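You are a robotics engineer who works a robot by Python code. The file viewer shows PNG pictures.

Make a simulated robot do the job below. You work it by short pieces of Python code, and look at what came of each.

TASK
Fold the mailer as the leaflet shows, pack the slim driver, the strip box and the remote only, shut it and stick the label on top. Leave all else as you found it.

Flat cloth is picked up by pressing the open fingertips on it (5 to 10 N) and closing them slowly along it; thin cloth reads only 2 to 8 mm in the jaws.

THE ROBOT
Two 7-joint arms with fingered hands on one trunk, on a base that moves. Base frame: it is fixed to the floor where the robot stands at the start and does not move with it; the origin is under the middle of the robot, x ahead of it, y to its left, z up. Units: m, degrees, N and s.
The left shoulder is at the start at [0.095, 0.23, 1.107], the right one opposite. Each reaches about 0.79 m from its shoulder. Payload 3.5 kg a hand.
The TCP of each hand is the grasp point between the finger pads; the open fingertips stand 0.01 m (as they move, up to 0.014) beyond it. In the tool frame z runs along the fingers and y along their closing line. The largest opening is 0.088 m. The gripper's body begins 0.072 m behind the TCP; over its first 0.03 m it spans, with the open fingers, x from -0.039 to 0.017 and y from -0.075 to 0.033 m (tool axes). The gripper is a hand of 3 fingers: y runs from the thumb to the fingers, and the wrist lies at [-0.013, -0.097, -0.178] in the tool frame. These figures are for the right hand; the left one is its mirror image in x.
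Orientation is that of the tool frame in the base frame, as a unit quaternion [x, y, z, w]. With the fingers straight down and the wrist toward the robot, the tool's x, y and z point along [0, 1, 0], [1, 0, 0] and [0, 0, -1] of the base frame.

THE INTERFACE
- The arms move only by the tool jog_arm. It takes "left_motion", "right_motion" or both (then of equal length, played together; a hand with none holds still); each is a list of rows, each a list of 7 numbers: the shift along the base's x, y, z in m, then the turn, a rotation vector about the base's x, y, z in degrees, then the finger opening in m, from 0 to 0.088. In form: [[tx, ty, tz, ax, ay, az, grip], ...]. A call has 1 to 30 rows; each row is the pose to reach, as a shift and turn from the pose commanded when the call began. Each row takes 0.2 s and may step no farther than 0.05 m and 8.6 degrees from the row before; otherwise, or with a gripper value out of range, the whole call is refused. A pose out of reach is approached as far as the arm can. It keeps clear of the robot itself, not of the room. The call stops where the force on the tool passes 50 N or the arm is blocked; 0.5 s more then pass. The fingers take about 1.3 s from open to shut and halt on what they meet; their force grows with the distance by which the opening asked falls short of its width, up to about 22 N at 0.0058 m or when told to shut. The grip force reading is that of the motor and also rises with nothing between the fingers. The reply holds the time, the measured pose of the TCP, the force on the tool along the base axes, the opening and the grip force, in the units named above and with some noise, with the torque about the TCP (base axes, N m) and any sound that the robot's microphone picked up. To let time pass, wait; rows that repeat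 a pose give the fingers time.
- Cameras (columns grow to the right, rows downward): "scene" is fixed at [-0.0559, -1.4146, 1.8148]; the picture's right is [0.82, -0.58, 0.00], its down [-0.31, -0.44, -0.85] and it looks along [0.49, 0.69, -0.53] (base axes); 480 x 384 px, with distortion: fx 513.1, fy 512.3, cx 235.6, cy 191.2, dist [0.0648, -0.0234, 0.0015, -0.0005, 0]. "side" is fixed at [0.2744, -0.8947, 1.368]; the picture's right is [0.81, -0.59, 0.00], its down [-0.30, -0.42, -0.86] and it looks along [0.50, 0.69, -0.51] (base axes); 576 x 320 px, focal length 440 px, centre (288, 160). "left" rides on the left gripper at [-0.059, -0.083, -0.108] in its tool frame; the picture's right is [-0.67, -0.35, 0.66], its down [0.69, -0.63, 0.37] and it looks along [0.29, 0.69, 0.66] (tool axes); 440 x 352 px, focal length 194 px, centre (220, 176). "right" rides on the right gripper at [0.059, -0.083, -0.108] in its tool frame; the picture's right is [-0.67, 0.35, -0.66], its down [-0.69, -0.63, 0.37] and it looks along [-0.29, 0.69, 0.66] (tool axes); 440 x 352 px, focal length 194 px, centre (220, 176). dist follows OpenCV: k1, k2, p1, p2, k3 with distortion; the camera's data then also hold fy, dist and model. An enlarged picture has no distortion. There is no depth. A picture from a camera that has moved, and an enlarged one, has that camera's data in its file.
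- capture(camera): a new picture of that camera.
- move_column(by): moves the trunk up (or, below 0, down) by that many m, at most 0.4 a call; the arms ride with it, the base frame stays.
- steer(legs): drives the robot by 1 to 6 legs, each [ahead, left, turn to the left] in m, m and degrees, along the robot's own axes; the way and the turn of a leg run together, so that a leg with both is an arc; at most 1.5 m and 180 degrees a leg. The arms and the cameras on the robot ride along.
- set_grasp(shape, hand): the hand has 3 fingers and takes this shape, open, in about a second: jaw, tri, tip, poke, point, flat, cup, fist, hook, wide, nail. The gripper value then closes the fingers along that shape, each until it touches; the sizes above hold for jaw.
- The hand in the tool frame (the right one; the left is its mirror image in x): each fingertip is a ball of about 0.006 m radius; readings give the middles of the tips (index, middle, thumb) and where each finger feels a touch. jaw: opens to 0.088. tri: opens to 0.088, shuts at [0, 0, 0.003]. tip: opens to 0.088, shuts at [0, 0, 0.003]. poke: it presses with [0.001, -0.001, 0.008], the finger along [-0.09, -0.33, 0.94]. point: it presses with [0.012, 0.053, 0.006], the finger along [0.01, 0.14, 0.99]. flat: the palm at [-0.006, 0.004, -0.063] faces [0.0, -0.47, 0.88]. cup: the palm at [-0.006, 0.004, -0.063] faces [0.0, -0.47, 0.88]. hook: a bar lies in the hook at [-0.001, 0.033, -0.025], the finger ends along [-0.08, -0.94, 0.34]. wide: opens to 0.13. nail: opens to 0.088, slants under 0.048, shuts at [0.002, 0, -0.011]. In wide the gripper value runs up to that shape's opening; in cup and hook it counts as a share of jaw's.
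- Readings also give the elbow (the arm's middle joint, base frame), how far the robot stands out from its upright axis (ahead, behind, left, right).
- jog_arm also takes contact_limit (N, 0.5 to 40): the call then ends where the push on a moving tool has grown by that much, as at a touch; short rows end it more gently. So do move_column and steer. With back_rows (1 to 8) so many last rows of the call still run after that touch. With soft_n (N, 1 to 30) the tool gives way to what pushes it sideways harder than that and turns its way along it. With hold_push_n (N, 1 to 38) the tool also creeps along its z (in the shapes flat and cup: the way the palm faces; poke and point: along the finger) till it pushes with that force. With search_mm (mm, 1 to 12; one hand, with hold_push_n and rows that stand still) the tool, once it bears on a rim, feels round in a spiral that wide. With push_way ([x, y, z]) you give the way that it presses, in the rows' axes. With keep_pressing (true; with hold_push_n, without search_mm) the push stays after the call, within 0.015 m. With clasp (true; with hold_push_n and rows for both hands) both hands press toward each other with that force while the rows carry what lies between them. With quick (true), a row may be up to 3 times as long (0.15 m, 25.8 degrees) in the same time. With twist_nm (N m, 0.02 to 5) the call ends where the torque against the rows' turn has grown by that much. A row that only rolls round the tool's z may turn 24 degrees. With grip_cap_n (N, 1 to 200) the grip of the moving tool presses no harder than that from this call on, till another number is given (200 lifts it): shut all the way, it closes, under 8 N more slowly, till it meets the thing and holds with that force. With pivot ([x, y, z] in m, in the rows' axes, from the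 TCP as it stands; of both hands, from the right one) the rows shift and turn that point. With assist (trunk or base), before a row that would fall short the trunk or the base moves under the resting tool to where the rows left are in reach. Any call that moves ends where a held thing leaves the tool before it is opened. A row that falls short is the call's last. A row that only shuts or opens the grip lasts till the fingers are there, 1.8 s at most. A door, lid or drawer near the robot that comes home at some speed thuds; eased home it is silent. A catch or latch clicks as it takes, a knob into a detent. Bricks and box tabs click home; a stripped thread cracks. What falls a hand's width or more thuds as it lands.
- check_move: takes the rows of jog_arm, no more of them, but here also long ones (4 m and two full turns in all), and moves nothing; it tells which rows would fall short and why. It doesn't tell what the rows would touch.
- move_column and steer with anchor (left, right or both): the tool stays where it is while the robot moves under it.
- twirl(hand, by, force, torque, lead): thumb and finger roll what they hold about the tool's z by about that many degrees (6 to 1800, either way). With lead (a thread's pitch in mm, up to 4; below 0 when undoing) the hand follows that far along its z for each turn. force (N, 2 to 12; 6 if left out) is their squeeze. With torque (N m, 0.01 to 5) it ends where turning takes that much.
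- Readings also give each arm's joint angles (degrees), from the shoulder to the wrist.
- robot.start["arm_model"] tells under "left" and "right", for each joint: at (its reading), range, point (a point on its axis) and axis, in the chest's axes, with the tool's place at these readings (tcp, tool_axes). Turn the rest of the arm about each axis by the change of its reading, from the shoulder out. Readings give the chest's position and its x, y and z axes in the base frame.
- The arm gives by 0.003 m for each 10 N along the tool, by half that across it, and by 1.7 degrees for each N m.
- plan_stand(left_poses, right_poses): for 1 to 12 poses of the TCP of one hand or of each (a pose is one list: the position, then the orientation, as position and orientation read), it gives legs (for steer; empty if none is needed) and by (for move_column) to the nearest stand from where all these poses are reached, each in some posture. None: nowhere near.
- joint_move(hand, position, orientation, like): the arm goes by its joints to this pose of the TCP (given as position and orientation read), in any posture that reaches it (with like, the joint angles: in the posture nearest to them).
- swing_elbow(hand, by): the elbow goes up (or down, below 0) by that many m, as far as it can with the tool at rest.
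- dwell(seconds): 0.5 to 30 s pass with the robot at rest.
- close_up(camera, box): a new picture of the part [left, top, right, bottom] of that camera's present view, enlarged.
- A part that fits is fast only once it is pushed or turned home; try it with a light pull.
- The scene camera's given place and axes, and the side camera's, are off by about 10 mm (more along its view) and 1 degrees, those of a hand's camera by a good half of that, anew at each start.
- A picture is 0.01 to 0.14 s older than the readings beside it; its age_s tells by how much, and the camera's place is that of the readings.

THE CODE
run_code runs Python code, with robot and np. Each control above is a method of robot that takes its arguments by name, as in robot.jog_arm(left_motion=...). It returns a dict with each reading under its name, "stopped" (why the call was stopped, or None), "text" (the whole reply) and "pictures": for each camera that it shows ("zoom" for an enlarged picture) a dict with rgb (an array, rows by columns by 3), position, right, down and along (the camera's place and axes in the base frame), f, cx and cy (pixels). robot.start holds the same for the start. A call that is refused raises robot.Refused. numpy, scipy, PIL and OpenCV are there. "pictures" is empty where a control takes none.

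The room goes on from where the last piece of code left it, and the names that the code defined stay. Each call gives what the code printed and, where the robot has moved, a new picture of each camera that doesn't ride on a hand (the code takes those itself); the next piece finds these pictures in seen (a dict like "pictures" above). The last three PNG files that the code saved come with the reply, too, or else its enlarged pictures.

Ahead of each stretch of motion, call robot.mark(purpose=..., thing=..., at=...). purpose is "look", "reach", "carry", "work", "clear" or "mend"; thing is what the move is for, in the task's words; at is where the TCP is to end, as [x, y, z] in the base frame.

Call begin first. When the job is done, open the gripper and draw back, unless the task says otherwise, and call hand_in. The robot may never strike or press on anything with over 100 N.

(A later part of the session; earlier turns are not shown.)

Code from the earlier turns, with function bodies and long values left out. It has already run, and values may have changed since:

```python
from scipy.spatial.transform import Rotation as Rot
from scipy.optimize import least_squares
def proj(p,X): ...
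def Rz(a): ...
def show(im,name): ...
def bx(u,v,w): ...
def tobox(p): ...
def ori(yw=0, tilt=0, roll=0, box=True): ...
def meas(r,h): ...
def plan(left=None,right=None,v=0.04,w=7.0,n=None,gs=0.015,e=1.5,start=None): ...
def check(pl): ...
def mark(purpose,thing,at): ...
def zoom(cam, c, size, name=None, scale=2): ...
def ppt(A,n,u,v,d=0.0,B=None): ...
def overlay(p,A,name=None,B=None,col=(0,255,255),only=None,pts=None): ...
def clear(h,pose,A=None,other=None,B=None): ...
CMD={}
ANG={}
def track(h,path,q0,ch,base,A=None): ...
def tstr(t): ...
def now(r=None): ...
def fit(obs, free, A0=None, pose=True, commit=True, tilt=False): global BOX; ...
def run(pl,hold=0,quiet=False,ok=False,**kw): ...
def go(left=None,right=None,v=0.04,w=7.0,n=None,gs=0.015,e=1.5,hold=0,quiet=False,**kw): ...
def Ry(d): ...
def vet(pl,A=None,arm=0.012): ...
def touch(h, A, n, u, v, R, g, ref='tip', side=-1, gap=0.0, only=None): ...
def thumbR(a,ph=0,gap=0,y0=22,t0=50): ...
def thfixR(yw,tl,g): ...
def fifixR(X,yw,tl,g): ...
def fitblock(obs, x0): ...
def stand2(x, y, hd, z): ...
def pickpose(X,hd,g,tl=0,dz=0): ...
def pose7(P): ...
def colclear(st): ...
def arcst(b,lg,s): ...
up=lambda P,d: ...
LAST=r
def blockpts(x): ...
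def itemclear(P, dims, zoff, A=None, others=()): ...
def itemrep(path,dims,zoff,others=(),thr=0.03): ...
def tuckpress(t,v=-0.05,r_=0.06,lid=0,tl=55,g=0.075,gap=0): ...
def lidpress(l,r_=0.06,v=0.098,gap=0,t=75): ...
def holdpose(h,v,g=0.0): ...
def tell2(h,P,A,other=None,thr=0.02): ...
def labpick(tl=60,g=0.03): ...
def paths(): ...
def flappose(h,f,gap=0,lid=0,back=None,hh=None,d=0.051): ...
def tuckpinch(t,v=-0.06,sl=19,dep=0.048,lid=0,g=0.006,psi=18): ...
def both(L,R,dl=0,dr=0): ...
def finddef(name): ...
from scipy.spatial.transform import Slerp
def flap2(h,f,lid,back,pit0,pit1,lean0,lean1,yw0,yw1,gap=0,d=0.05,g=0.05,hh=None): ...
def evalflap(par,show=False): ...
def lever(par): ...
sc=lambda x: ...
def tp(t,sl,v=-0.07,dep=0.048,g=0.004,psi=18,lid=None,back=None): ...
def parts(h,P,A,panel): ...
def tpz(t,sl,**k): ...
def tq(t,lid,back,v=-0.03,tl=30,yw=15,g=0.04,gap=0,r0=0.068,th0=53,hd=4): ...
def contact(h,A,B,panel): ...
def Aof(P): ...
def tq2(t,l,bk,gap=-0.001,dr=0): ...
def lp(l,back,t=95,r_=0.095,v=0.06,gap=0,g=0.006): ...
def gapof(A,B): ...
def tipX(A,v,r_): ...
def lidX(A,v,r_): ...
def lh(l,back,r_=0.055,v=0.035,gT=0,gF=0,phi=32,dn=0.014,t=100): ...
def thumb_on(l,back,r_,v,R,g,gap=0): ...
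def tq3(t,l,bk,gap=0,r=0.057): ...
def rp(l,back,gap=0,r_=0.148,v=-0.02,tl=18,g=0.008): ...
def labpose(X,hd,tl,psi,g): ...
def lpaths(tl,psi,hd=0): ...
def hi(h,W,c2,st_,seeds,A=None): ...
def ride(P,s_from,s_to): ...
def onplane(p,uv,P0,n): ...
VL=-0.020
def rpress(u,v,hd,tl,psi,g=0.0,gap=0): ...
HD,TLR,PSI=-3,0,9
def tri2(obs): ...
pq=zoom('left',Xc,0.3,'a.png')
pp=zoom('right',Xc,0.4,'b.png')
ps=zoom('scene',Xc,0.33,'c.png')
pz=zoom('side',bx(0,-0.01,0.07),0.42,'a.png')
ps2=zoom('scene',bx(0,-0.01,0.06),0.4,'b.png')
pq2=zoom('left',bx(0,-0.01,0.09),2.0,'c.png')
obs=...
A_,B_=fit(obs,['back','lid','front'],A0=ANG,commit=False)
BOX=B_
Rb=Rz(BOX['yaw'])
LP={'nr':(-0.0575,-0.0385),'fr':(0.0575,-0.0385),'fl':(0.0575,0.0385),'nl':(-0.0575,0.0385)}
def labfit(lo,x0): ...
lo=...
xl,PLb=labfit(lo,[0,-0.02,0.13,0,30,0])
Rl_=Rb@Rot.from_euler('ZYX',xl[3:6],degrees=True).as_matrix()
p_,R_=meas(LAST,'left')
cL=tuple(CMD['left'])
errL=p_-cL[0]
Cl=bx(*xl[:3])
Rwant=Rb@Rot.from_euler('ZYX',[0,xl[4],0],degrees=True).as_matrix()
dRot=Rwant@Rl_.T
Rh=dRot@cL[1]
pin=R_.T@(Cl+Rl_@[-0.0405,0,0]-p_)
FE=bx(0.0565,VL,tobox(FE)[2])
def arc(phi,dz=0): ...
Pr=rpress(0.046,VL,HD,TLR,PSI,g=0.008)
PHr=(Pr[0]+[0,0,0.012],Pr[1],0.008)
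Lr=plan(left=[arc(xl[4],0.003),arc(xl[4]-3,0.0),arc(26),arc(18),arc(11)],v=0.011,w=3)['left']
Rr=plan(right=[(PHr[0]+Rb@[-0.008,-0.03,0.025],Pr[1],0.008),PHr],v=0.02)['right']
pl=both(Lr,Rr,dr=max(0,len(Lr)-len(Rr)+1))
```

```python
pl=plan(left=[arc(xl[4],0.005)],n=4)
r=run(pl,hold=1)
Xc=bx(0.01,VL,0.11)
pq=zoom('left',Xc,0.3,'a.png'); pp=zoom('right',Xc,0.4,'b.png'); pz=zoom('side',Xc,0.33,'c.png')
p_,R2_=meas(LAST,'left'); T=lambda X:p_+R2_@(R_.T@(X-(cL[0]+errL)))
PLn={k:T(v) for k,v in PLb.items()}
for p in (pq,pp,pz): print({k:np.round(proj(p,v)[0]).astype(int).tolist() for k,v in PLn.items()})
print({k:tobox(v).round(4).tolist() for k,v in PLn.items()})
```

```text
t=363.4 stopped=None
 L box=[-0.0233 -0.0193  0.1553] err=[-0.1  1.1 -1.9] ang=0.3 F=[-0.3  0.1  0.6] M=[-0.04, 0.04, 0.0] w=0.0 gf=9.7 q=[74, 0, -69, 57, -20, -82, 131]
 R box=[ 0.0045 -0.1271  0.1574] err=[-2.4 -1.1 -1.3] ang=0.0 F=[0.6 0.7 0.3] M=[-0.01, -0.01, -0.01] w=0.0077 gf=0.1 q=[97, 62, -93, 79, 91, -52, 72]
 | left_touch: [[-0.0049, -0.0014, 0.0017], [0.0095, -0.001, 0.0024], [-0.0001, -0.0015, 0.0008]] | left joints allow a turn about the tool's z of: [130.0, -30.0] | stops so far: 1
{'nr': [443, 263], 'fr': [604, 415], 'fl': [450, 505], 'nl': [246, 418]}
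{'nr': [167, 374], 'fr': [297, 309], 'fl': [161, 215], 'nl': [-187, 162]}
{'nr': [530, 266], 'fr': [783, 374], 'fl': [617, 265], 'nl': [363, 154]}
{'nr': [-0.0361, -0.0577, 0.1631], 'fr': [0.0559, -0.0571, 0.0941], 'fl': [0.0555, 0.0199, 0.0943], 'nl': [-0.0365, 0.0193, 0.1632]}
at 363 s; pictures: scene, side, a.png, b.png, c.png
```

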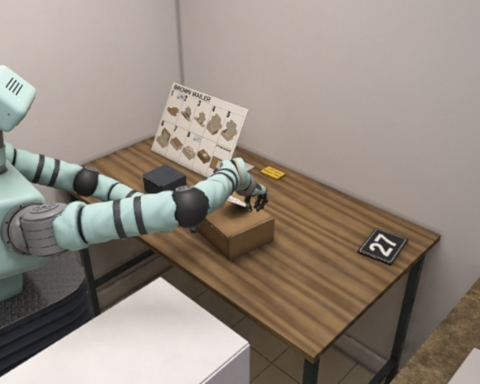

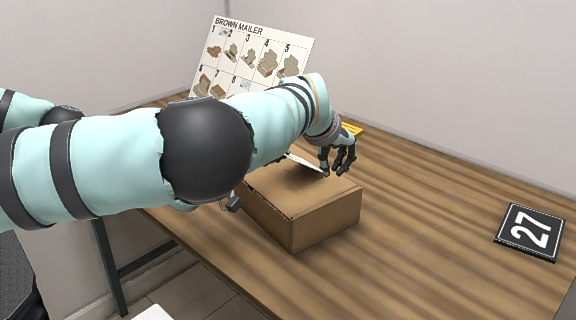

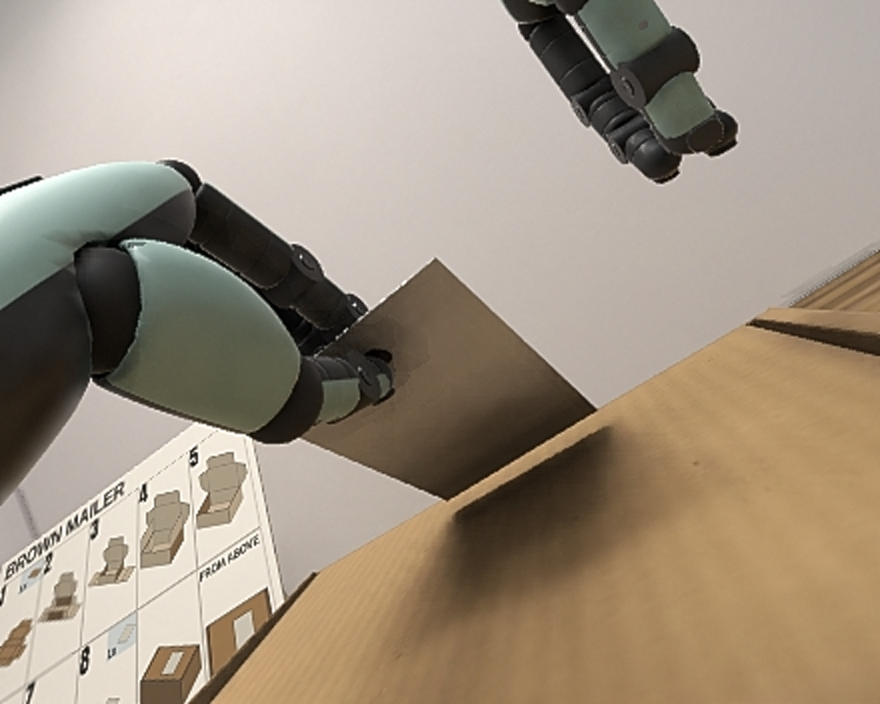

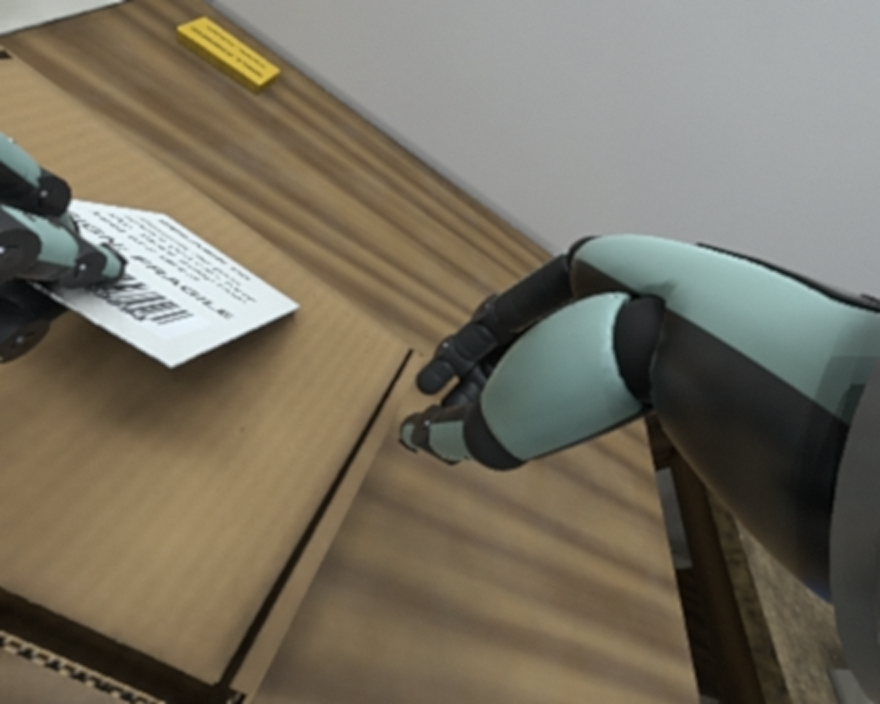

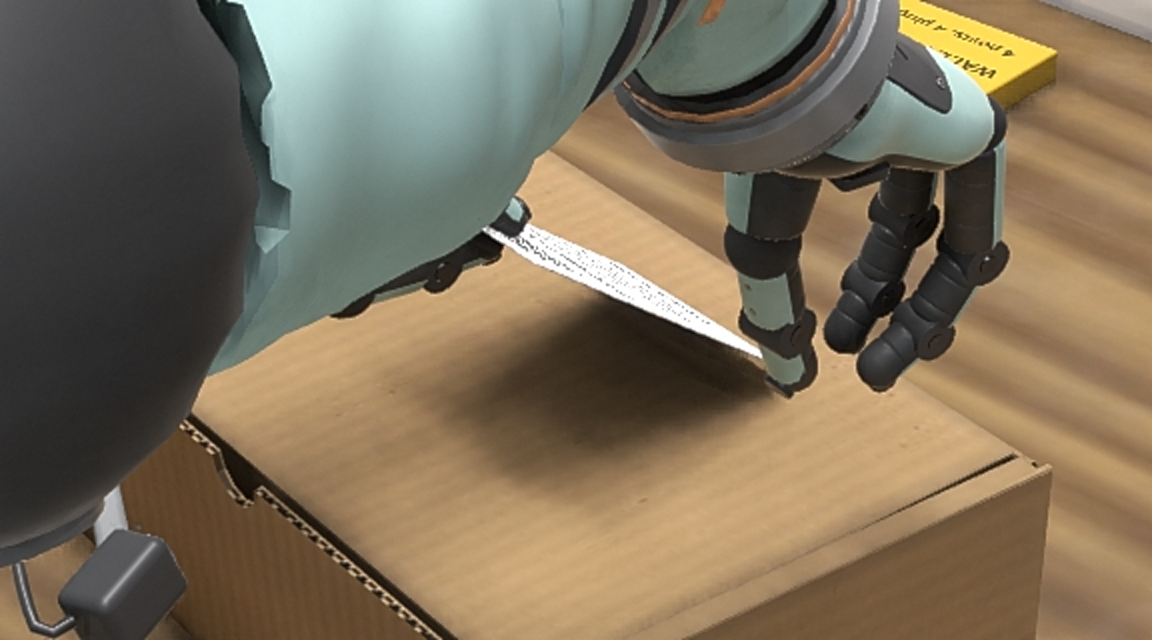

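```python
Lr=plan(left=[arc(xl[4]-1,0.0005),arc(27,0.0005),arc(18,0.0005),arc(9.5,0.0005)],v=0.010,w=3)['left']
Rr=plan(right=[(PHr[0]+Rb@[-0.008,-0.03,0.025],Pr[1],0.008),PHr],v=0.02)['right']
pl=both(Lr,Rr,dr=max(0,len(Lr)-len(Rr)+1))
vet(pl,ANG)
r=run(pl,ok=True)
Xc=bx(0.0,VL,0.10)
pq=zoom('left',Xc,0.3,'a.png'); pp=zoom('right',Xc,0.4,'b.png'); pz=zoom('side',Xc,0.33,'c.png')
```

```text
left 7 rows: front 7mm(th,row5), lid 9mm(th,row5), tuck 12mm(th,row5)
right 7 rows: lid 12mm(mi,row6)
left err 0.000 jm 20 jump 3 table 50 chest 62 mailer 55 q0 [74, -2, -70, 54, -20, -81, 132] qN [70, -3, -73, 52, -24, -83, 137]
right err 0.000 jm 54 jump 4  q0 [97, 59, -93, 75, 92, -52, 71] qN [95, 38, -93, 56, 90, -50, 72]
every row is in reach
t=365.9 stopped=None
 L box=[-0.0415 -0.0194  0.1096] err=[-0.3  1.  -0.8] ang=0.1 F=[ 0.1 -0.1 -0.6] M=[0.0, -0.06, 0.0] w=0.0 gf=9.8 q=[70, -2, -75, 54, -21, -85, 138]
 R box=[ 0.0418 -0.0214  0.114 ] err=[-2.3 -1.   1.7] ang=0.3 F=[-0.9  0.6  1. ] M=[0.0, -0.01, 0.0] w=0.0077 gf=0.1 q=[95, 40, -92, 59, 88, -52, 75]
 | left_touch: [[-0.0044, -0.0028, 0.0042], [0.0102, -0.0013, 0.0065], [0.0003, -0.0041, 0.0007]] | left joints allow a turn about the tool's z of: [130.0, -20.0] | right joints allow a turn about the tool's z of: [50.0, -50.0] | stops so far: 1
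at 366 s; pictures: scene, side, a.png, b.png, c.png
```

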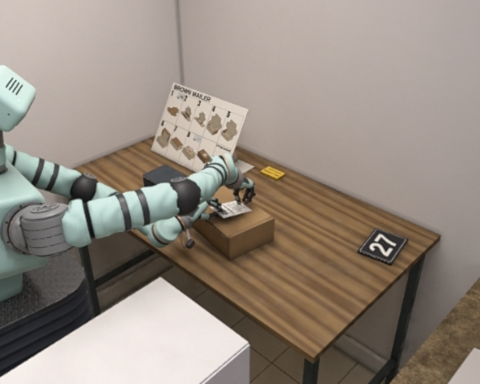

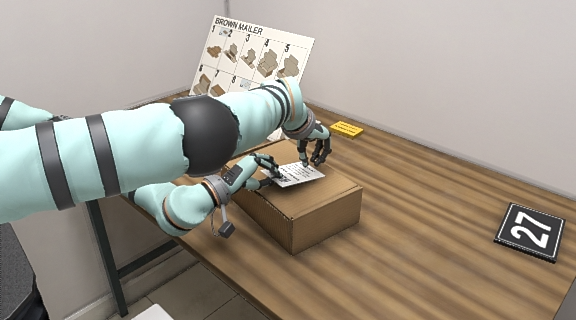

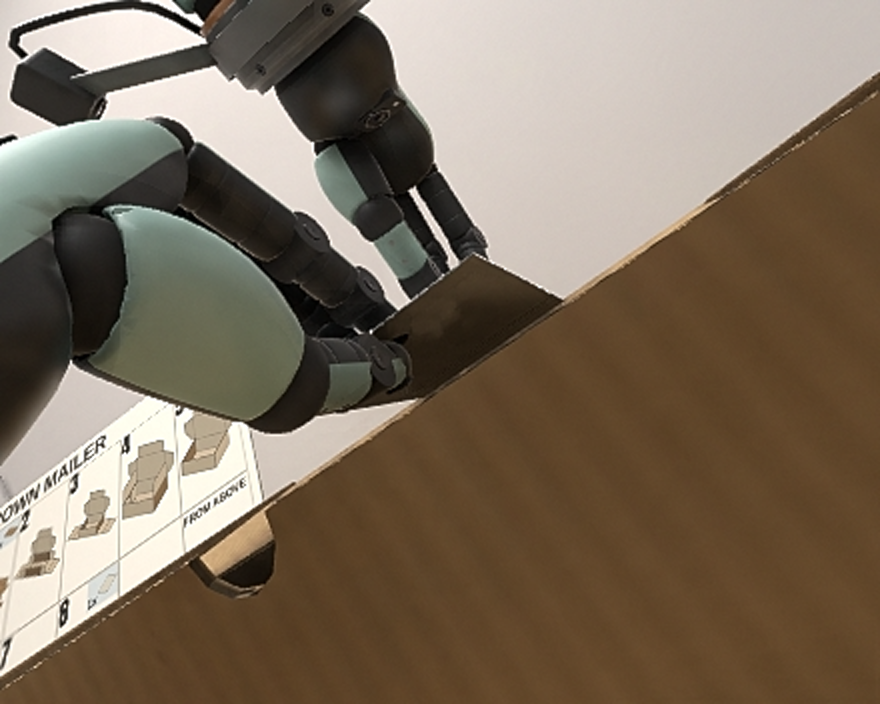

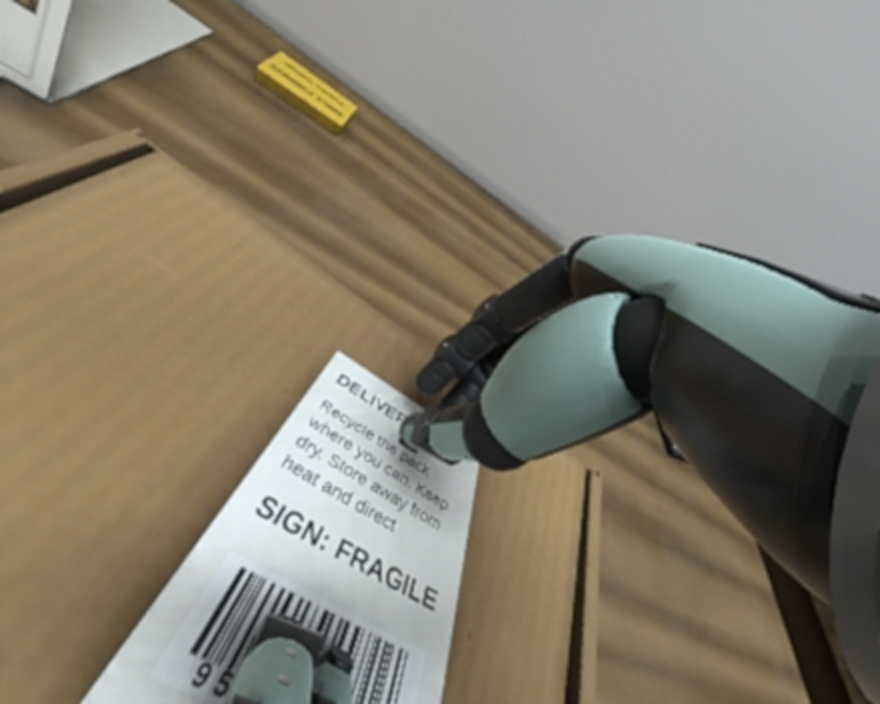

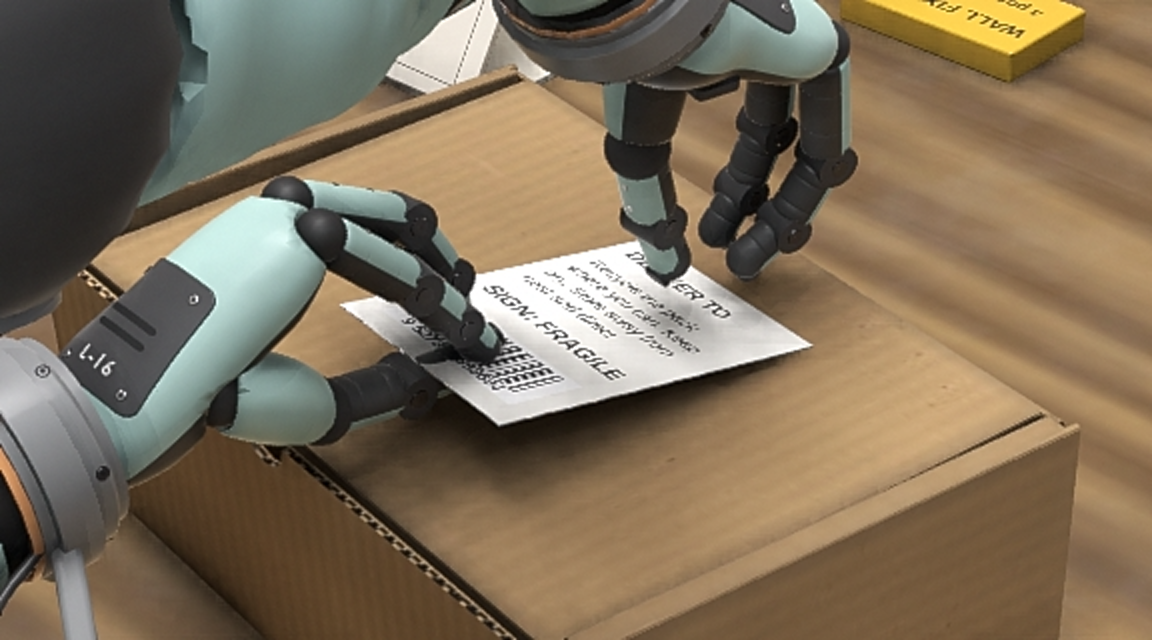

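```python
obs=[(pz,'lid',0.176,-0.1225,-0.0015,(1044,412)),(pz,'lid',0.176,0.1225,-0.0015,(522,80)),(pz,'oR',0.0885,-0.2225,0,(1079,429)),(pz,'front',-0.176,-0.0125,0,(285,450)),(pp,'lid',0.176,0.1225,-0.0015,(155,150)),(pp,'lid',0.176,-0.1225,-0.0015,(587,469)),(ps2,'oR',-0.0885,-0.134,-0.0015,(482,734)),(ps2,'oR',0.0885,-0.134,-0.0015,(823,575)),(ps2,'oR',-0.0885,-0.2225,0,(481,556))]
A_,B_=fit(obs,['back','front'],A0=ANG,commit=False)
BOX=B_; Rb=Rz(BOX['yaw']); ANG.update(A_)
xl2,PL2=labfit([(pz,'nr',(499,425)),(pz,'fr',(812,345)),(pz,'nl',(341,305)),(pp,'fl',(338,351)),(pq,'nr',(474,254))],[0,-0.02,0.1,0,10,0])
p_,R_=meas(LAST,'right')
for t in LAST['right_fingertips']: print(tobox(p_+R_@np.array(t)).round(4))
p_,R_=meas(LAST,'left')
for t in LAST['left_fingertips']: print(tobox(p_+R_@np.array(t)).round(4))
```

```text
O [ 0.7268 -0.254   0.78  ] yaw 0.6 {'back': np.float64(93.0), 'front': np.float64(84.3)} tilt  res mm [2.3 0.7 0.7 0.8 1.1 2.1 1.4 2.2 1.5]
centre [-0.0021 -0.0217  0.0999] yaw,pitch,roll [ 0.2  9.6 -1. ] res [0.7 1.3 0.8 0.4 0.6]
{'nr': [-0.0586, -0.0604, 0.11], 'fr': [0.0548, -0.06, 0.091], 'fl': [0.0543, 0.017, 0.0897], 'nl': [-0.0591, 0.0166, 0.1088]}
[ 0.0511 -0.0164  0.1121]
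[ 0.0499 -0.0309  0.1102]
[ 0.0293 -0.02    0.1119]
[-0.0388 -0.0257  0.1089]
[-0.0394 -0.0115  0.1095]
[-0.0444 -0.0209  0.1015]
at 366 s; pictures: none, as the robot has not moved
```

```python
cR=tuple(CMD['right']); Rr2=ori(HD,-8)@Ry(5)
pR,RR=meas(LAST,'right'); tf=np.array(LAST['right_fingertips']); fi=tf[:2].mean(0)
tgt=bx(0.048,VL-0.001,0.1000); Pn=(tgt-Rr2@fi-(pR-cR[0]),Rr2,0.008)
print([tobox(Pn[0]+(pR-cR[0])+Rr2@t).round(4) for t in tf])
mark('work','label',Pn[0])
r=go(right=[Pn],n=3)
r=run({'right':[Pn]*4},hold_push_n=3,keep_pressing=True,push_way=[0,0,-1],ok=True)
pz=zoom('side',Xc,0.33,'c.png')
```

```text
[array([ 0.0486, -0.0137,  0.1004]), array([ 0.0474, -0.0283,  0.0996]), array([ 0.0271, -0.0173,  0.1034])]
t=367.1 stopped=None
 L box=[-0.0428 -0.0202  0.1095] err=[-0.2  1.1 -0.9] ang=0.3 F=[0.2 0.1 0.6] M=[0.05, -0.07, 0.02] w=0.0004 gf=10.5 q=[70, -2, -75, 54, -21, -85, 138]
 R box=[ 0.0395 -0.0191  0.1034] err=[-1.3 -1.2  1. ] ang=0.1 F=[ 0.5  0.  -0.2] M=[-0.03, 0.0, 0.01] w=0.0078 gf=0.2 q=[95, 32, -89, 44, 101, -62, 64]
 | left_touch: [[-0.0041, -0.0031, 0.004], [0.0108, 0.0007, 0.0061], [0.0008, -0.0048, 0.0006]] | right joints allow a turn about the tool's z of: [30.0, -40.0] | stops so far: 1
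t=368.4 stopped=None
 L box=[-0.0429 -0.0202  0.1096] err=[-0.3  1.1 -0.8] ang=0.3 F=[0.  0.5 0.8] M=[0.05, -0.04, -0.02] w=0.0004 gf=10.1 q=[70, -2, -75, 54, -21, -85, 138]
 R box=[ 0.04   -0.0193  0.1025] err=[-0.8 -1.4  0.1] ang=0.2 F=[ 0.9 -0.2  2.7] M=[-0.04, 0.0, 0.02] w=0.0109 gf=0.1 q=[95, 32, -89, 44, 101, -62, 64]
 | left_mean force: [-0.27, -0.15, 0.05] | left_touch: [[-0.0037, -0.0035, 0.0037], [0.0114, -0.0004, 0.0052], [0.0005, -0.0031, -0.0002]] | right_mean force: [0.85, 0.07, 2.49] | right_still pressing with: 3 | right_touch: [-, [-0.0125, 0.0083, 0.0087], -] | right joints allow a turn about the tool's z of: [30.0, -40.0] | stops so far: 1
at 368 s; pictures: scene, side, c.png
```

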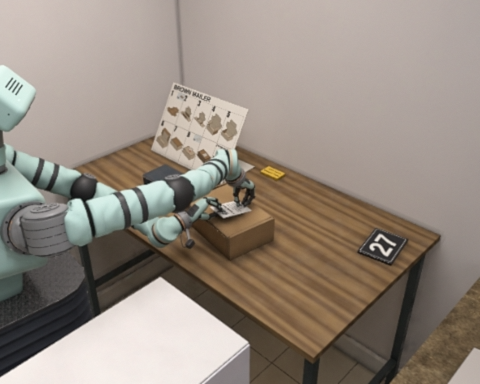

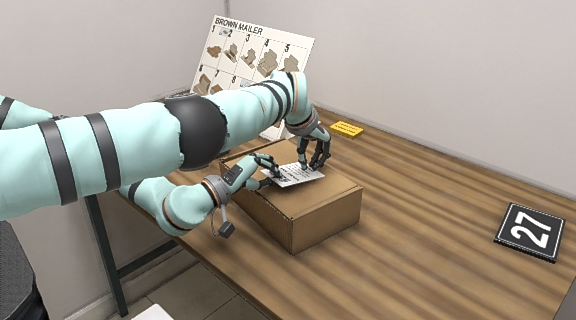

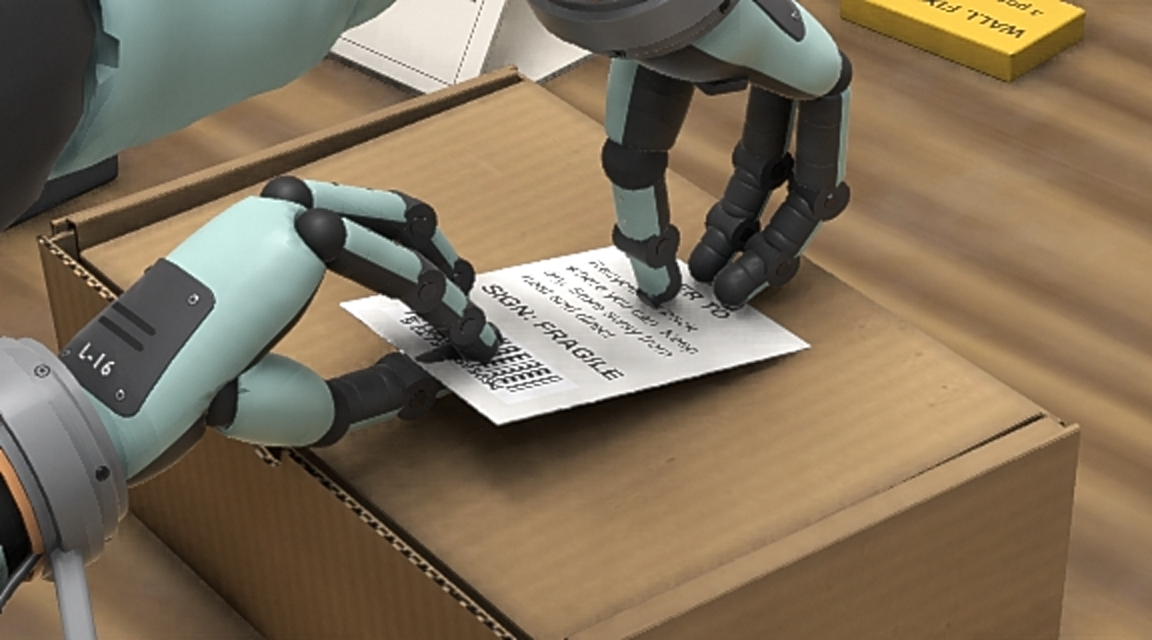

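```python
cL=tuple(CMD['left']); g=0.014
Po=cL[0]+[0,0,0.003]
mark('clear','label',Po+Rb@[-0.07,0.01,0.012])
rowsL=[(cL[0]+[0,0,0.0015],cL[1],g),(Po,cL[1],g),(Po+Rb@[-0.005,0,0],cL[1],g),(Po+Rb@[-0.014,0,0],cL[1],g),(Po+Rb@[-0.025,0,0],cL[1],g),(Po+Rb@[-0.038,0,0.002],cL[1],g),(Po+Rb@[-0.052,0.004,0.007],cL[1],g),(Po+Rb@[-0.062,0.008,0.012],cL[1],g)]
pl={'left':rowsL}; vet(pl,ANG)
r=run(pl,ok=True); print(r.get('heard'))
pz=zoom('side',Xc,0.33,'c.png'); pq=zoom('left',Xc,0.3,'a.png'); pp=zoom('right',Xc,0.4,'b.png')
```

```text
left 8 rows: front 5mm(th,row4), lid 8mm(th,row0), tuck 12mm(th,row4)
left err 0.000 jm 20 jump 6 table 52 chest 63 mailer 54 q0 [71, -3, -75, 52, -21, -84, 138] qN [64, 3, -73, 75, -19, -96, 131]
every row is in reach
t=370.5 stopped=None
 L box=[-0.1048 -0.0127  0.1259] err=[-0.2  0.7  0.5] ang=0.3 F=[0.6 0.5 0.1] M=[-0.02, 0.01, 0.0] w=0.0159 gf=0.2 q=[66, 4, -76, 76, -15, -100, 134]
 R box=[ 0.0396 -0.0185  0.1001] err=[-0.2  0.7 -1.6] ang=0.3 F=[-0.1 -0.1  2.4] M=[-0.01, -0.01, 0.0] w=0.0075 gf=0.1 q=[94, 32, -89, 44, 101, -62, 64]
 | right_still pressing with: 3 | right_touch: [[0.0012, 0.0109, 0.0098], [-0.0134, 0.0084, 0.0097], -] | left joints allow a turn about the tool's z of: [120.0, -40.0] | stops so far: 1
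None
at 370 s; pictures: scene, side, c.png, a.png, b.png
```

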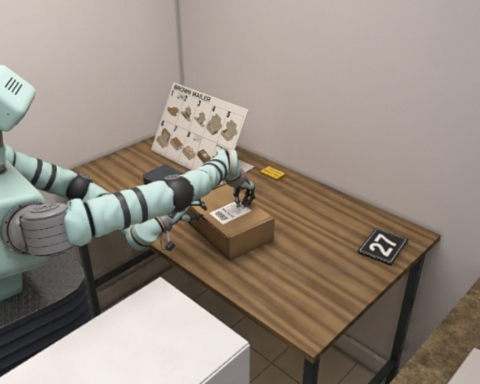

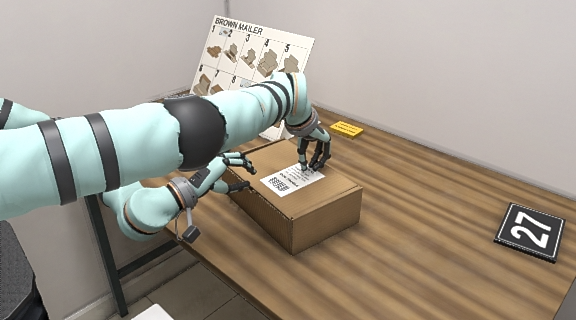

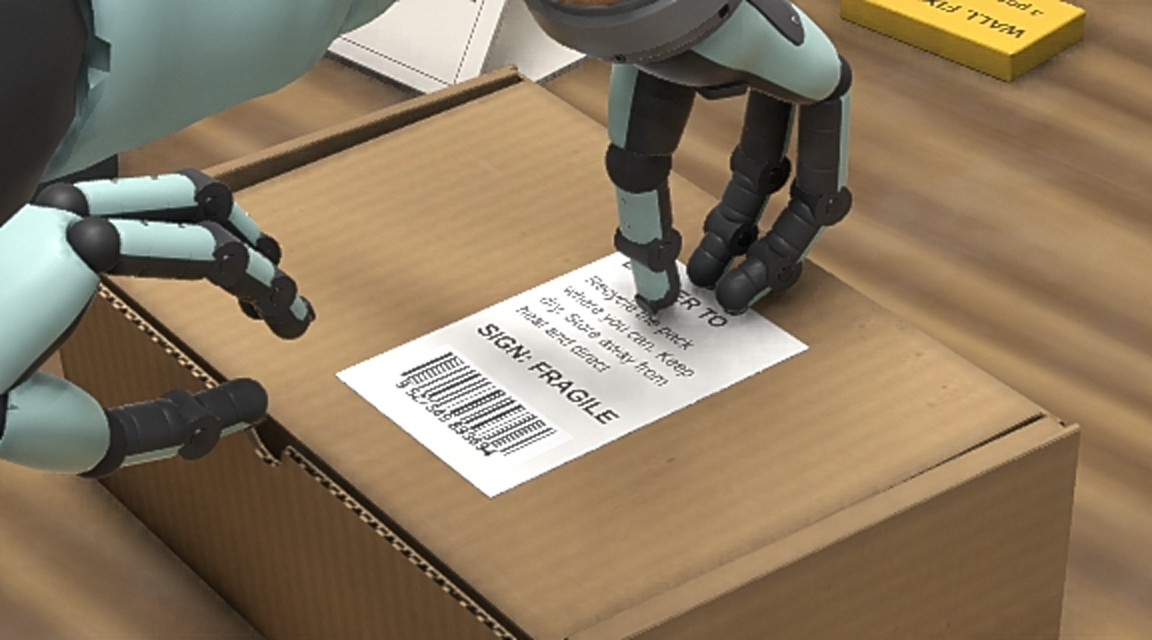

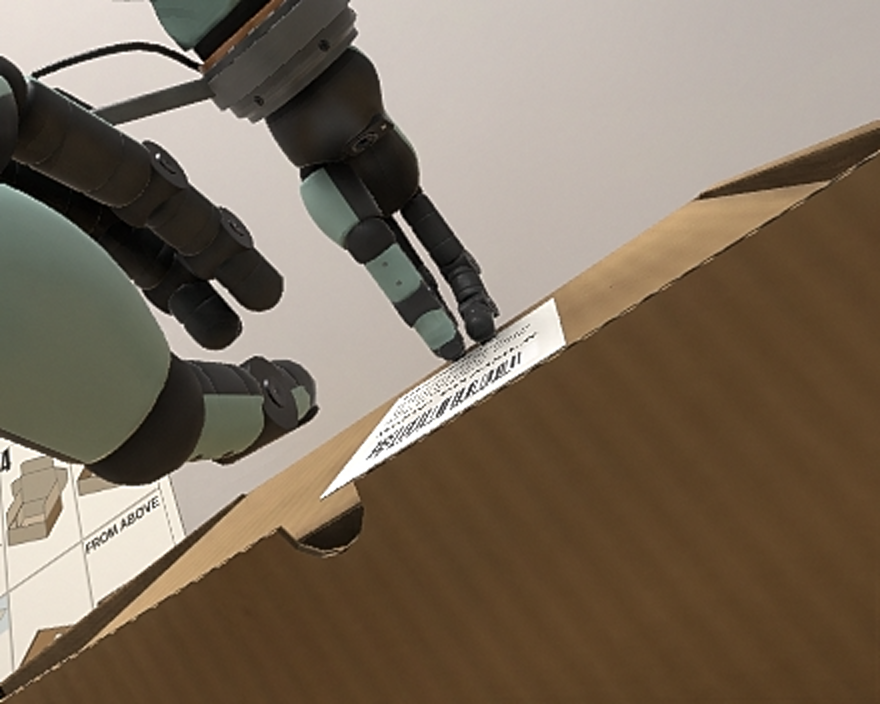

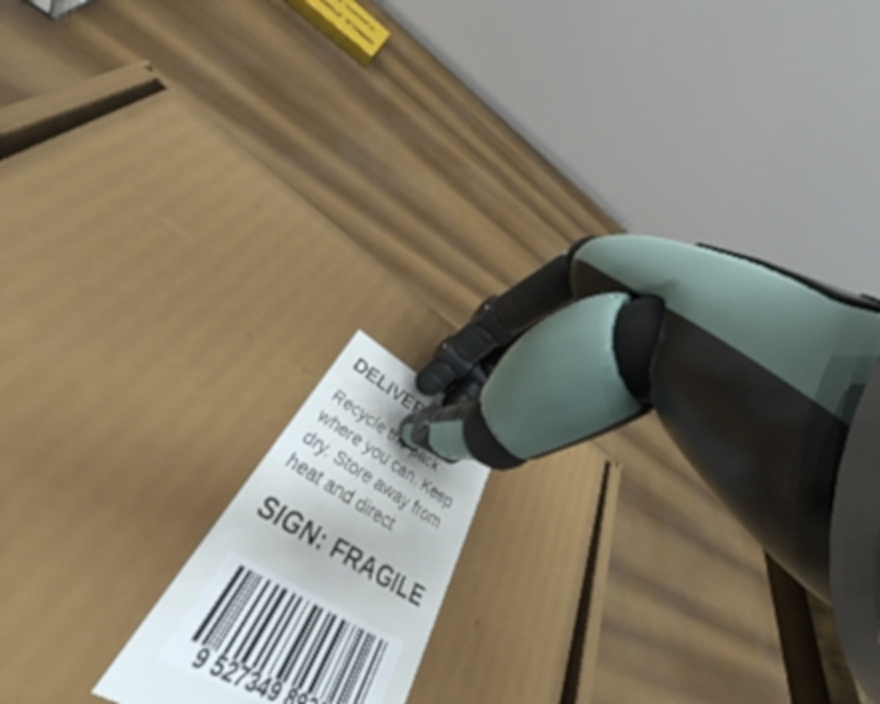

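```python
cL=tuple(CMD['left'])
LE=(np.array([0.55,-0.07,0.99]),ori(-5,40,box=False),0.06); s_=Slerp([0,1],Rot.from_matrix([cL[1],LE[1]]))
pl=plan(left=[(cL[0]+Rb@[-0.03,0.06,0.025],s_(0.25).as_matrix(),0.025),LE],v=0.04,w=6)
vet(pl,ANG)
mark('clear','label',LE[0])
r=run(pl)
cR=tuple(CMD['right'])
mark('work','label (press on)',bx(0.04,VL,0.1))
r=run({'right':[cR]*6},hold_push_n=11,keep_pressing=True,push_way=[0,0,-1],ok=True); print(r.get('heard'))
pz=zoom('side',Xc,0.33,'c.png'); pp=zoom('right',Xc,0.4,'b.png')
```

```text
left 7 rows: 
left err 0.000 jm 11 jump 13  q0 [65, 8, -75, 83, -13, -100, 131] qN [61, 50, -57, 133, 27, -98, 107]
every row is in reach
t=373.1 stopped=None
 L box=[-0.1769  0.1874  0.2089] err=[-2.1  1.5 -1.1] ang=0.1 F=[0.4 0.6 0.5] M=[0.02, 0.0, 0.0] w=0.0573 gf=0.0 q=[62, 51, -58, 134, 27, -99, 109]
 R box=[ 0.0386 -0.0176  0.1013] err=[-1.2  1.6 -0.4] ang=0.3 F=[0.6 0.2 2.5] M=[-0.04, -0.09, -0.02] w=0.0068 gf=0.1 q=[95, 32, -89, 44, 100, -62, 64]
 | right_still pressing with: 3 | right_touch: [-, [-0.0127, 0.0081, 0.0105], -] | left joints allow a turn about the tool's z of: [100.0, -80.0] | stops so far: 1
t=375.0 stopped=None
 L box=[-0.1758  0.1878  0.2098] err=[-1.   1.9 -0.2] ang=0.1 F=[0.1 0.1 0.7] M=[-0.02, -0.03, 0.02] w=0.0573 gf=0.1 q=[62, 51, -58, 134, 27, -99, 109]
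 R box=[ 0.0396 -0.0173  0.1005] err=[-0.2  1.9 -1.2] ang=0.6 F=[ 1.6  1.1 11.9] M=[-0.11, -0.04, 0.04] w=0.0069 gf=0.0 q=[94, 32, -89, 44, 100, -62, 64]
 | left_mean force: [0.06, -0.02, -0.03] | right_mean force: [2.01, 0.23, 9.76] | right_still pressing with: 11 | right_touch: [[0.0011, 0.0108, 0.0103], [-0.013, 0.0066, 0.0085], -] | right joints allow a turn about the tool's z of: [30.0, -40.0] | stops so far: 1
None
at 375 s; pictures: scene, side, c.png, b.png
```

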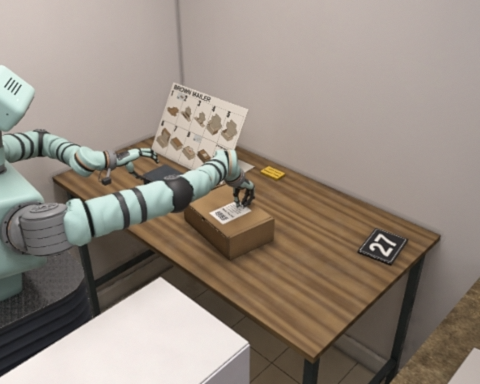

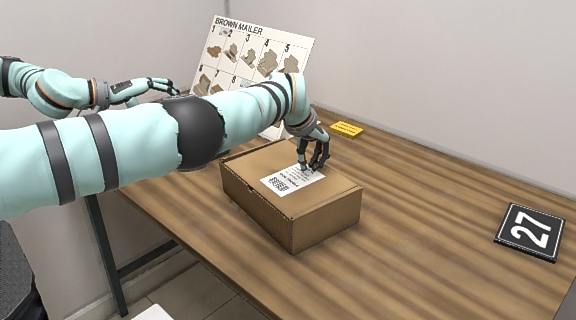

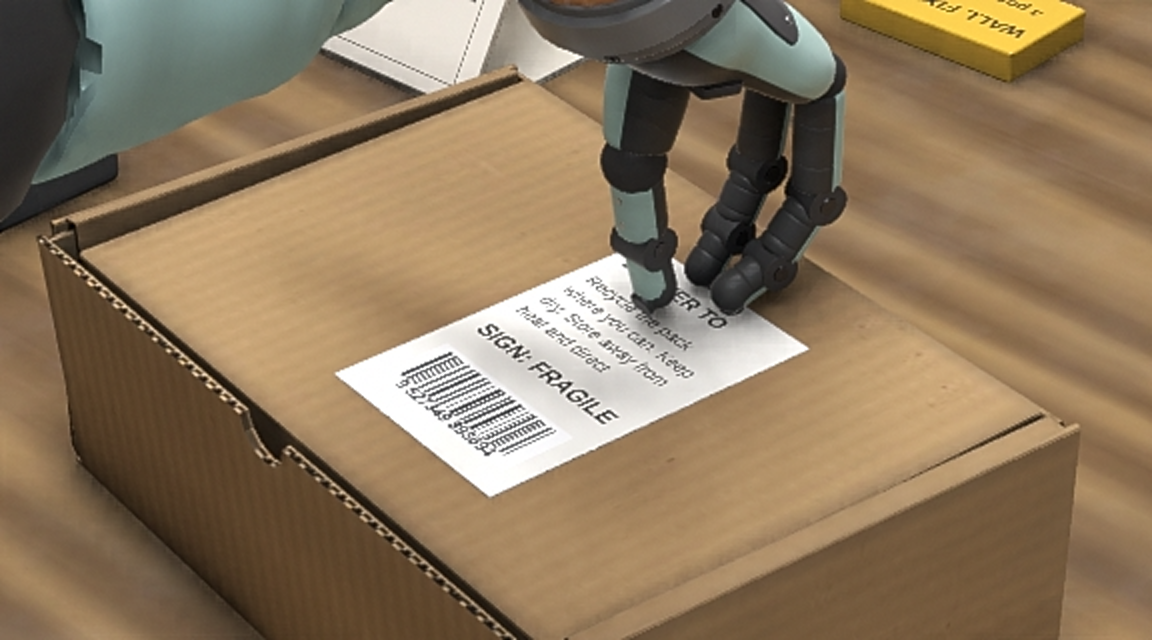

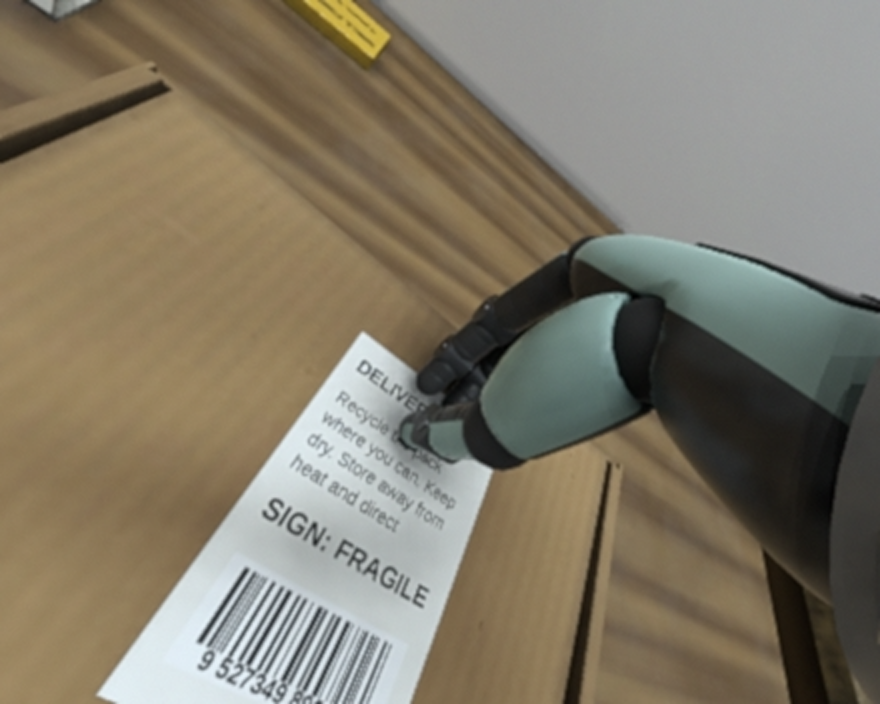

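```python
cR=tuple(CMD['right'])
P1=(cR[0]+Rb@[-0.001,0.009,0],cR[1],cR[2])
pl={'right':[cR]+plan(right=[P1],n=3)['right']}
r=run(pl,hold_push_n=5,keep_pressing=True,push_way=[0,0,-1],ok=True); print(r.get('heard'))
pz2=zoom('side',Xc,0.33,'c.png')
d=np.abs(np.asarray(pz2['rgb']).astype(int)-np.asarray(pz['rgb']).astype(int)).sum(-1); show(np.clip(d*2,0,255).astype('uint8')[...,None].repeat(3,-1),'a.png')
```

```text
t=376.2 stopped=None
 L box=[-0.1753  0.1873  0.2098] err=[-0.5  1.4 -0.2] ang=0.1 F=[ 0.  -0.4 -0.4] M=[0.03, 0.05, 0.02] w=0.0573 gf=0.2 q=[62, 51, -58, 134, 27, -99, 109]
 R box=[ 0.0385 -0.01    0.1017] err=[ 0.4 -1.7  4.7] ang=0.4 F=[ 0.1 -1.7  4.8] M=[-0.09, -0.03, -0.04] w=0.0063 gf=0.1 q=[95, 31, -89, 44, 100, -62, 65]
 | right_still pressing with: 5 | right_touch: [-, [-0.0136, 0.0081, 0.0096], -] | right joints allow a turn about the tool's z of: [20.0, -40.0] | stops so far: 1
None
at 376 s; pictures: scene, side, c.png, a.png
```

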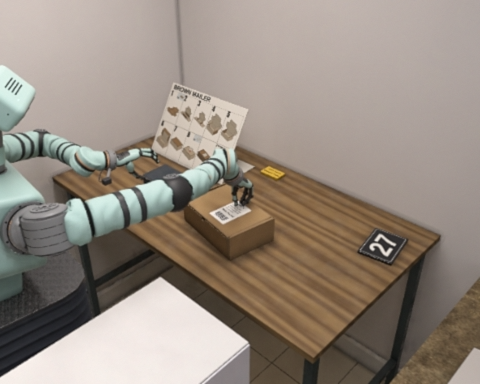

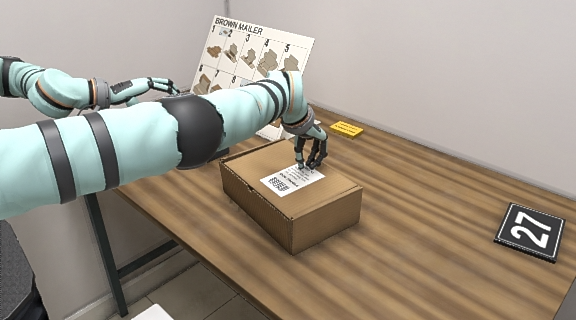

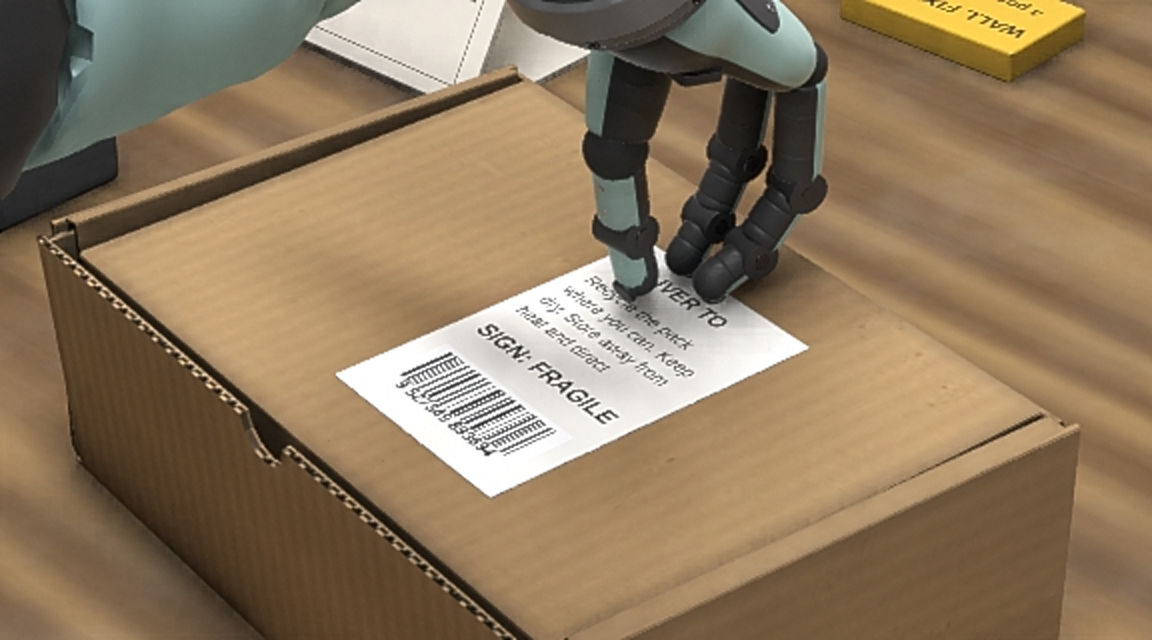

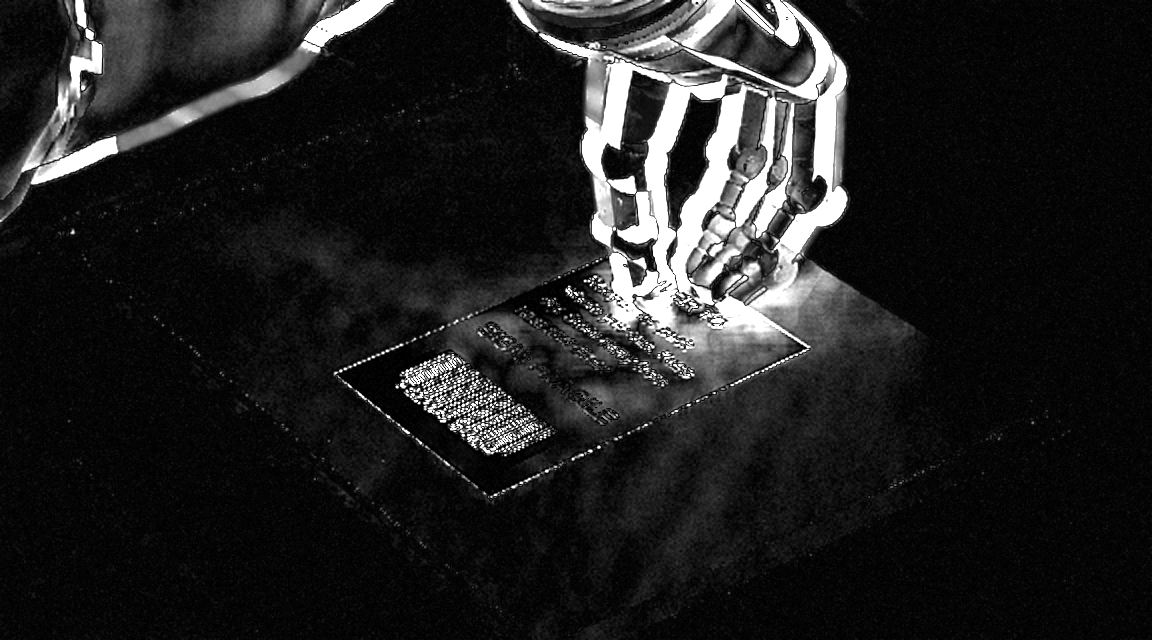

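```python
cR=tuple(CMD['right']); pR,RR=meas(LAST,'right'); f0=tobox(pR+RR@np.array(LAST['right_fingertips'])[:2].mean(0)); print(f0)
def rb(u,v): return (cR[0]+Rb@[u-f0[0],v-f0[1],0.04*(u-f0[0])],cR[1],cR[2])
W=[rb(0.040,0.001),rb(-0.040,0.001),rb(-0.047,-0.008),rb(-0.047,-0.034),rb(-0.040,-0.043),rb(0.038,-0.043),rb(0.036,-0.033),rb(-0.002,-0.021)]
pl=plan(right=W,v=0.016); print(len(pl['right']))
print(check(pl).split('\n')[0]); print(tstr(track('right',pl['right'],LAST['right_joint angles'],*now())), clear('right',W[2],None,CMD['left'])['other'])
mark('work','label (rub on)',W[-1][0])
r=run(pl,hold_push_n=7,keep_pressing=True,push_way=[0,0,-1],ok=True); print(r.get('heard'))
r=run({'right':[tuple(CMD['right'])]*4},hold_push_n=13,keep_pressing=True,push_way=[0,0,-1],ok=True); print(r.get('heard'))
pz3=zoom('side',Xc,0.33,'c.png')
```

```text
[ 0.0481 -0.0126  0.0966]
18
every row is in reach
err 0.000 jm 39 jump 8  q0 [95, 29, -88, 41, 101, -62, 64] qN [96, 42, -95, 67, 94, -60, 80] (np.float64(0.10622581729138325), np.str_('cam'))
t=380.3 stopped=None
 L box=[-0.1762  0.1879  0.2093] err=[-1.4  2.  -0.7] ang=0.1 F=[-0.7 -0.2  0.1] M=[0.02, -0.01, -0.02] w=0.0573 gf=0.0 q=[62, 51, -58, 134, 27, -99, 109]
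 R box=[-0.0109 -0.017   0.1019] err=[0.8 1.2 3.6] ang=0.9 F=[ 3.8 -0.7  9.8] M=[-0.13, -0.14, 0.04] w=0.007 gf=0.0 q=[95, 43, -91, 69, 91, -64, 82]
 | right_still pressing with: 7 | right_touch: [-, [-0.0127, 0.0122, 0.0113], -] | right joints allow a turn about the tool's z of: [60.0, -70.0] | stops so far: 1
None
t=381.6 stopped=None
 L box=[-0.1766  0.1879  0.2095] err=[-1.8  2.  -0.5] ang=0.1 F=[ 0.5 -0.7 -0.8] M=[-0.01, 0.02, -0.01] w=0.0573 gf=0.0 q=[62, 51, -58, 134, 27, -99, 109]
 R box=[-0.0115 -0.0182  0.0984] err=[ 0.2 -1.4 -0.5] ang=0.5 F=[ 2.5  0.6 11.3] M=[-0.07, -0.14, -0.01] w=0.0073 gf=0.1 q=[95, 43, -91, 69, 91, -63, 82]
 | left_mean force: [0.18, -0.05, -0.17] | right_mean force: [3.32, 0.17, 10.1] | right_still pressing with: 13 | right_touch: [[0.0007, 0.0109, 0.0083], [-0.0135, 0.0072, 0.0087], -] | right joints allow a turn about the tool's z of: [60.0, -70.0] | stops so far: 1
None
at 382 s; pictures: scene, side, c.png
```

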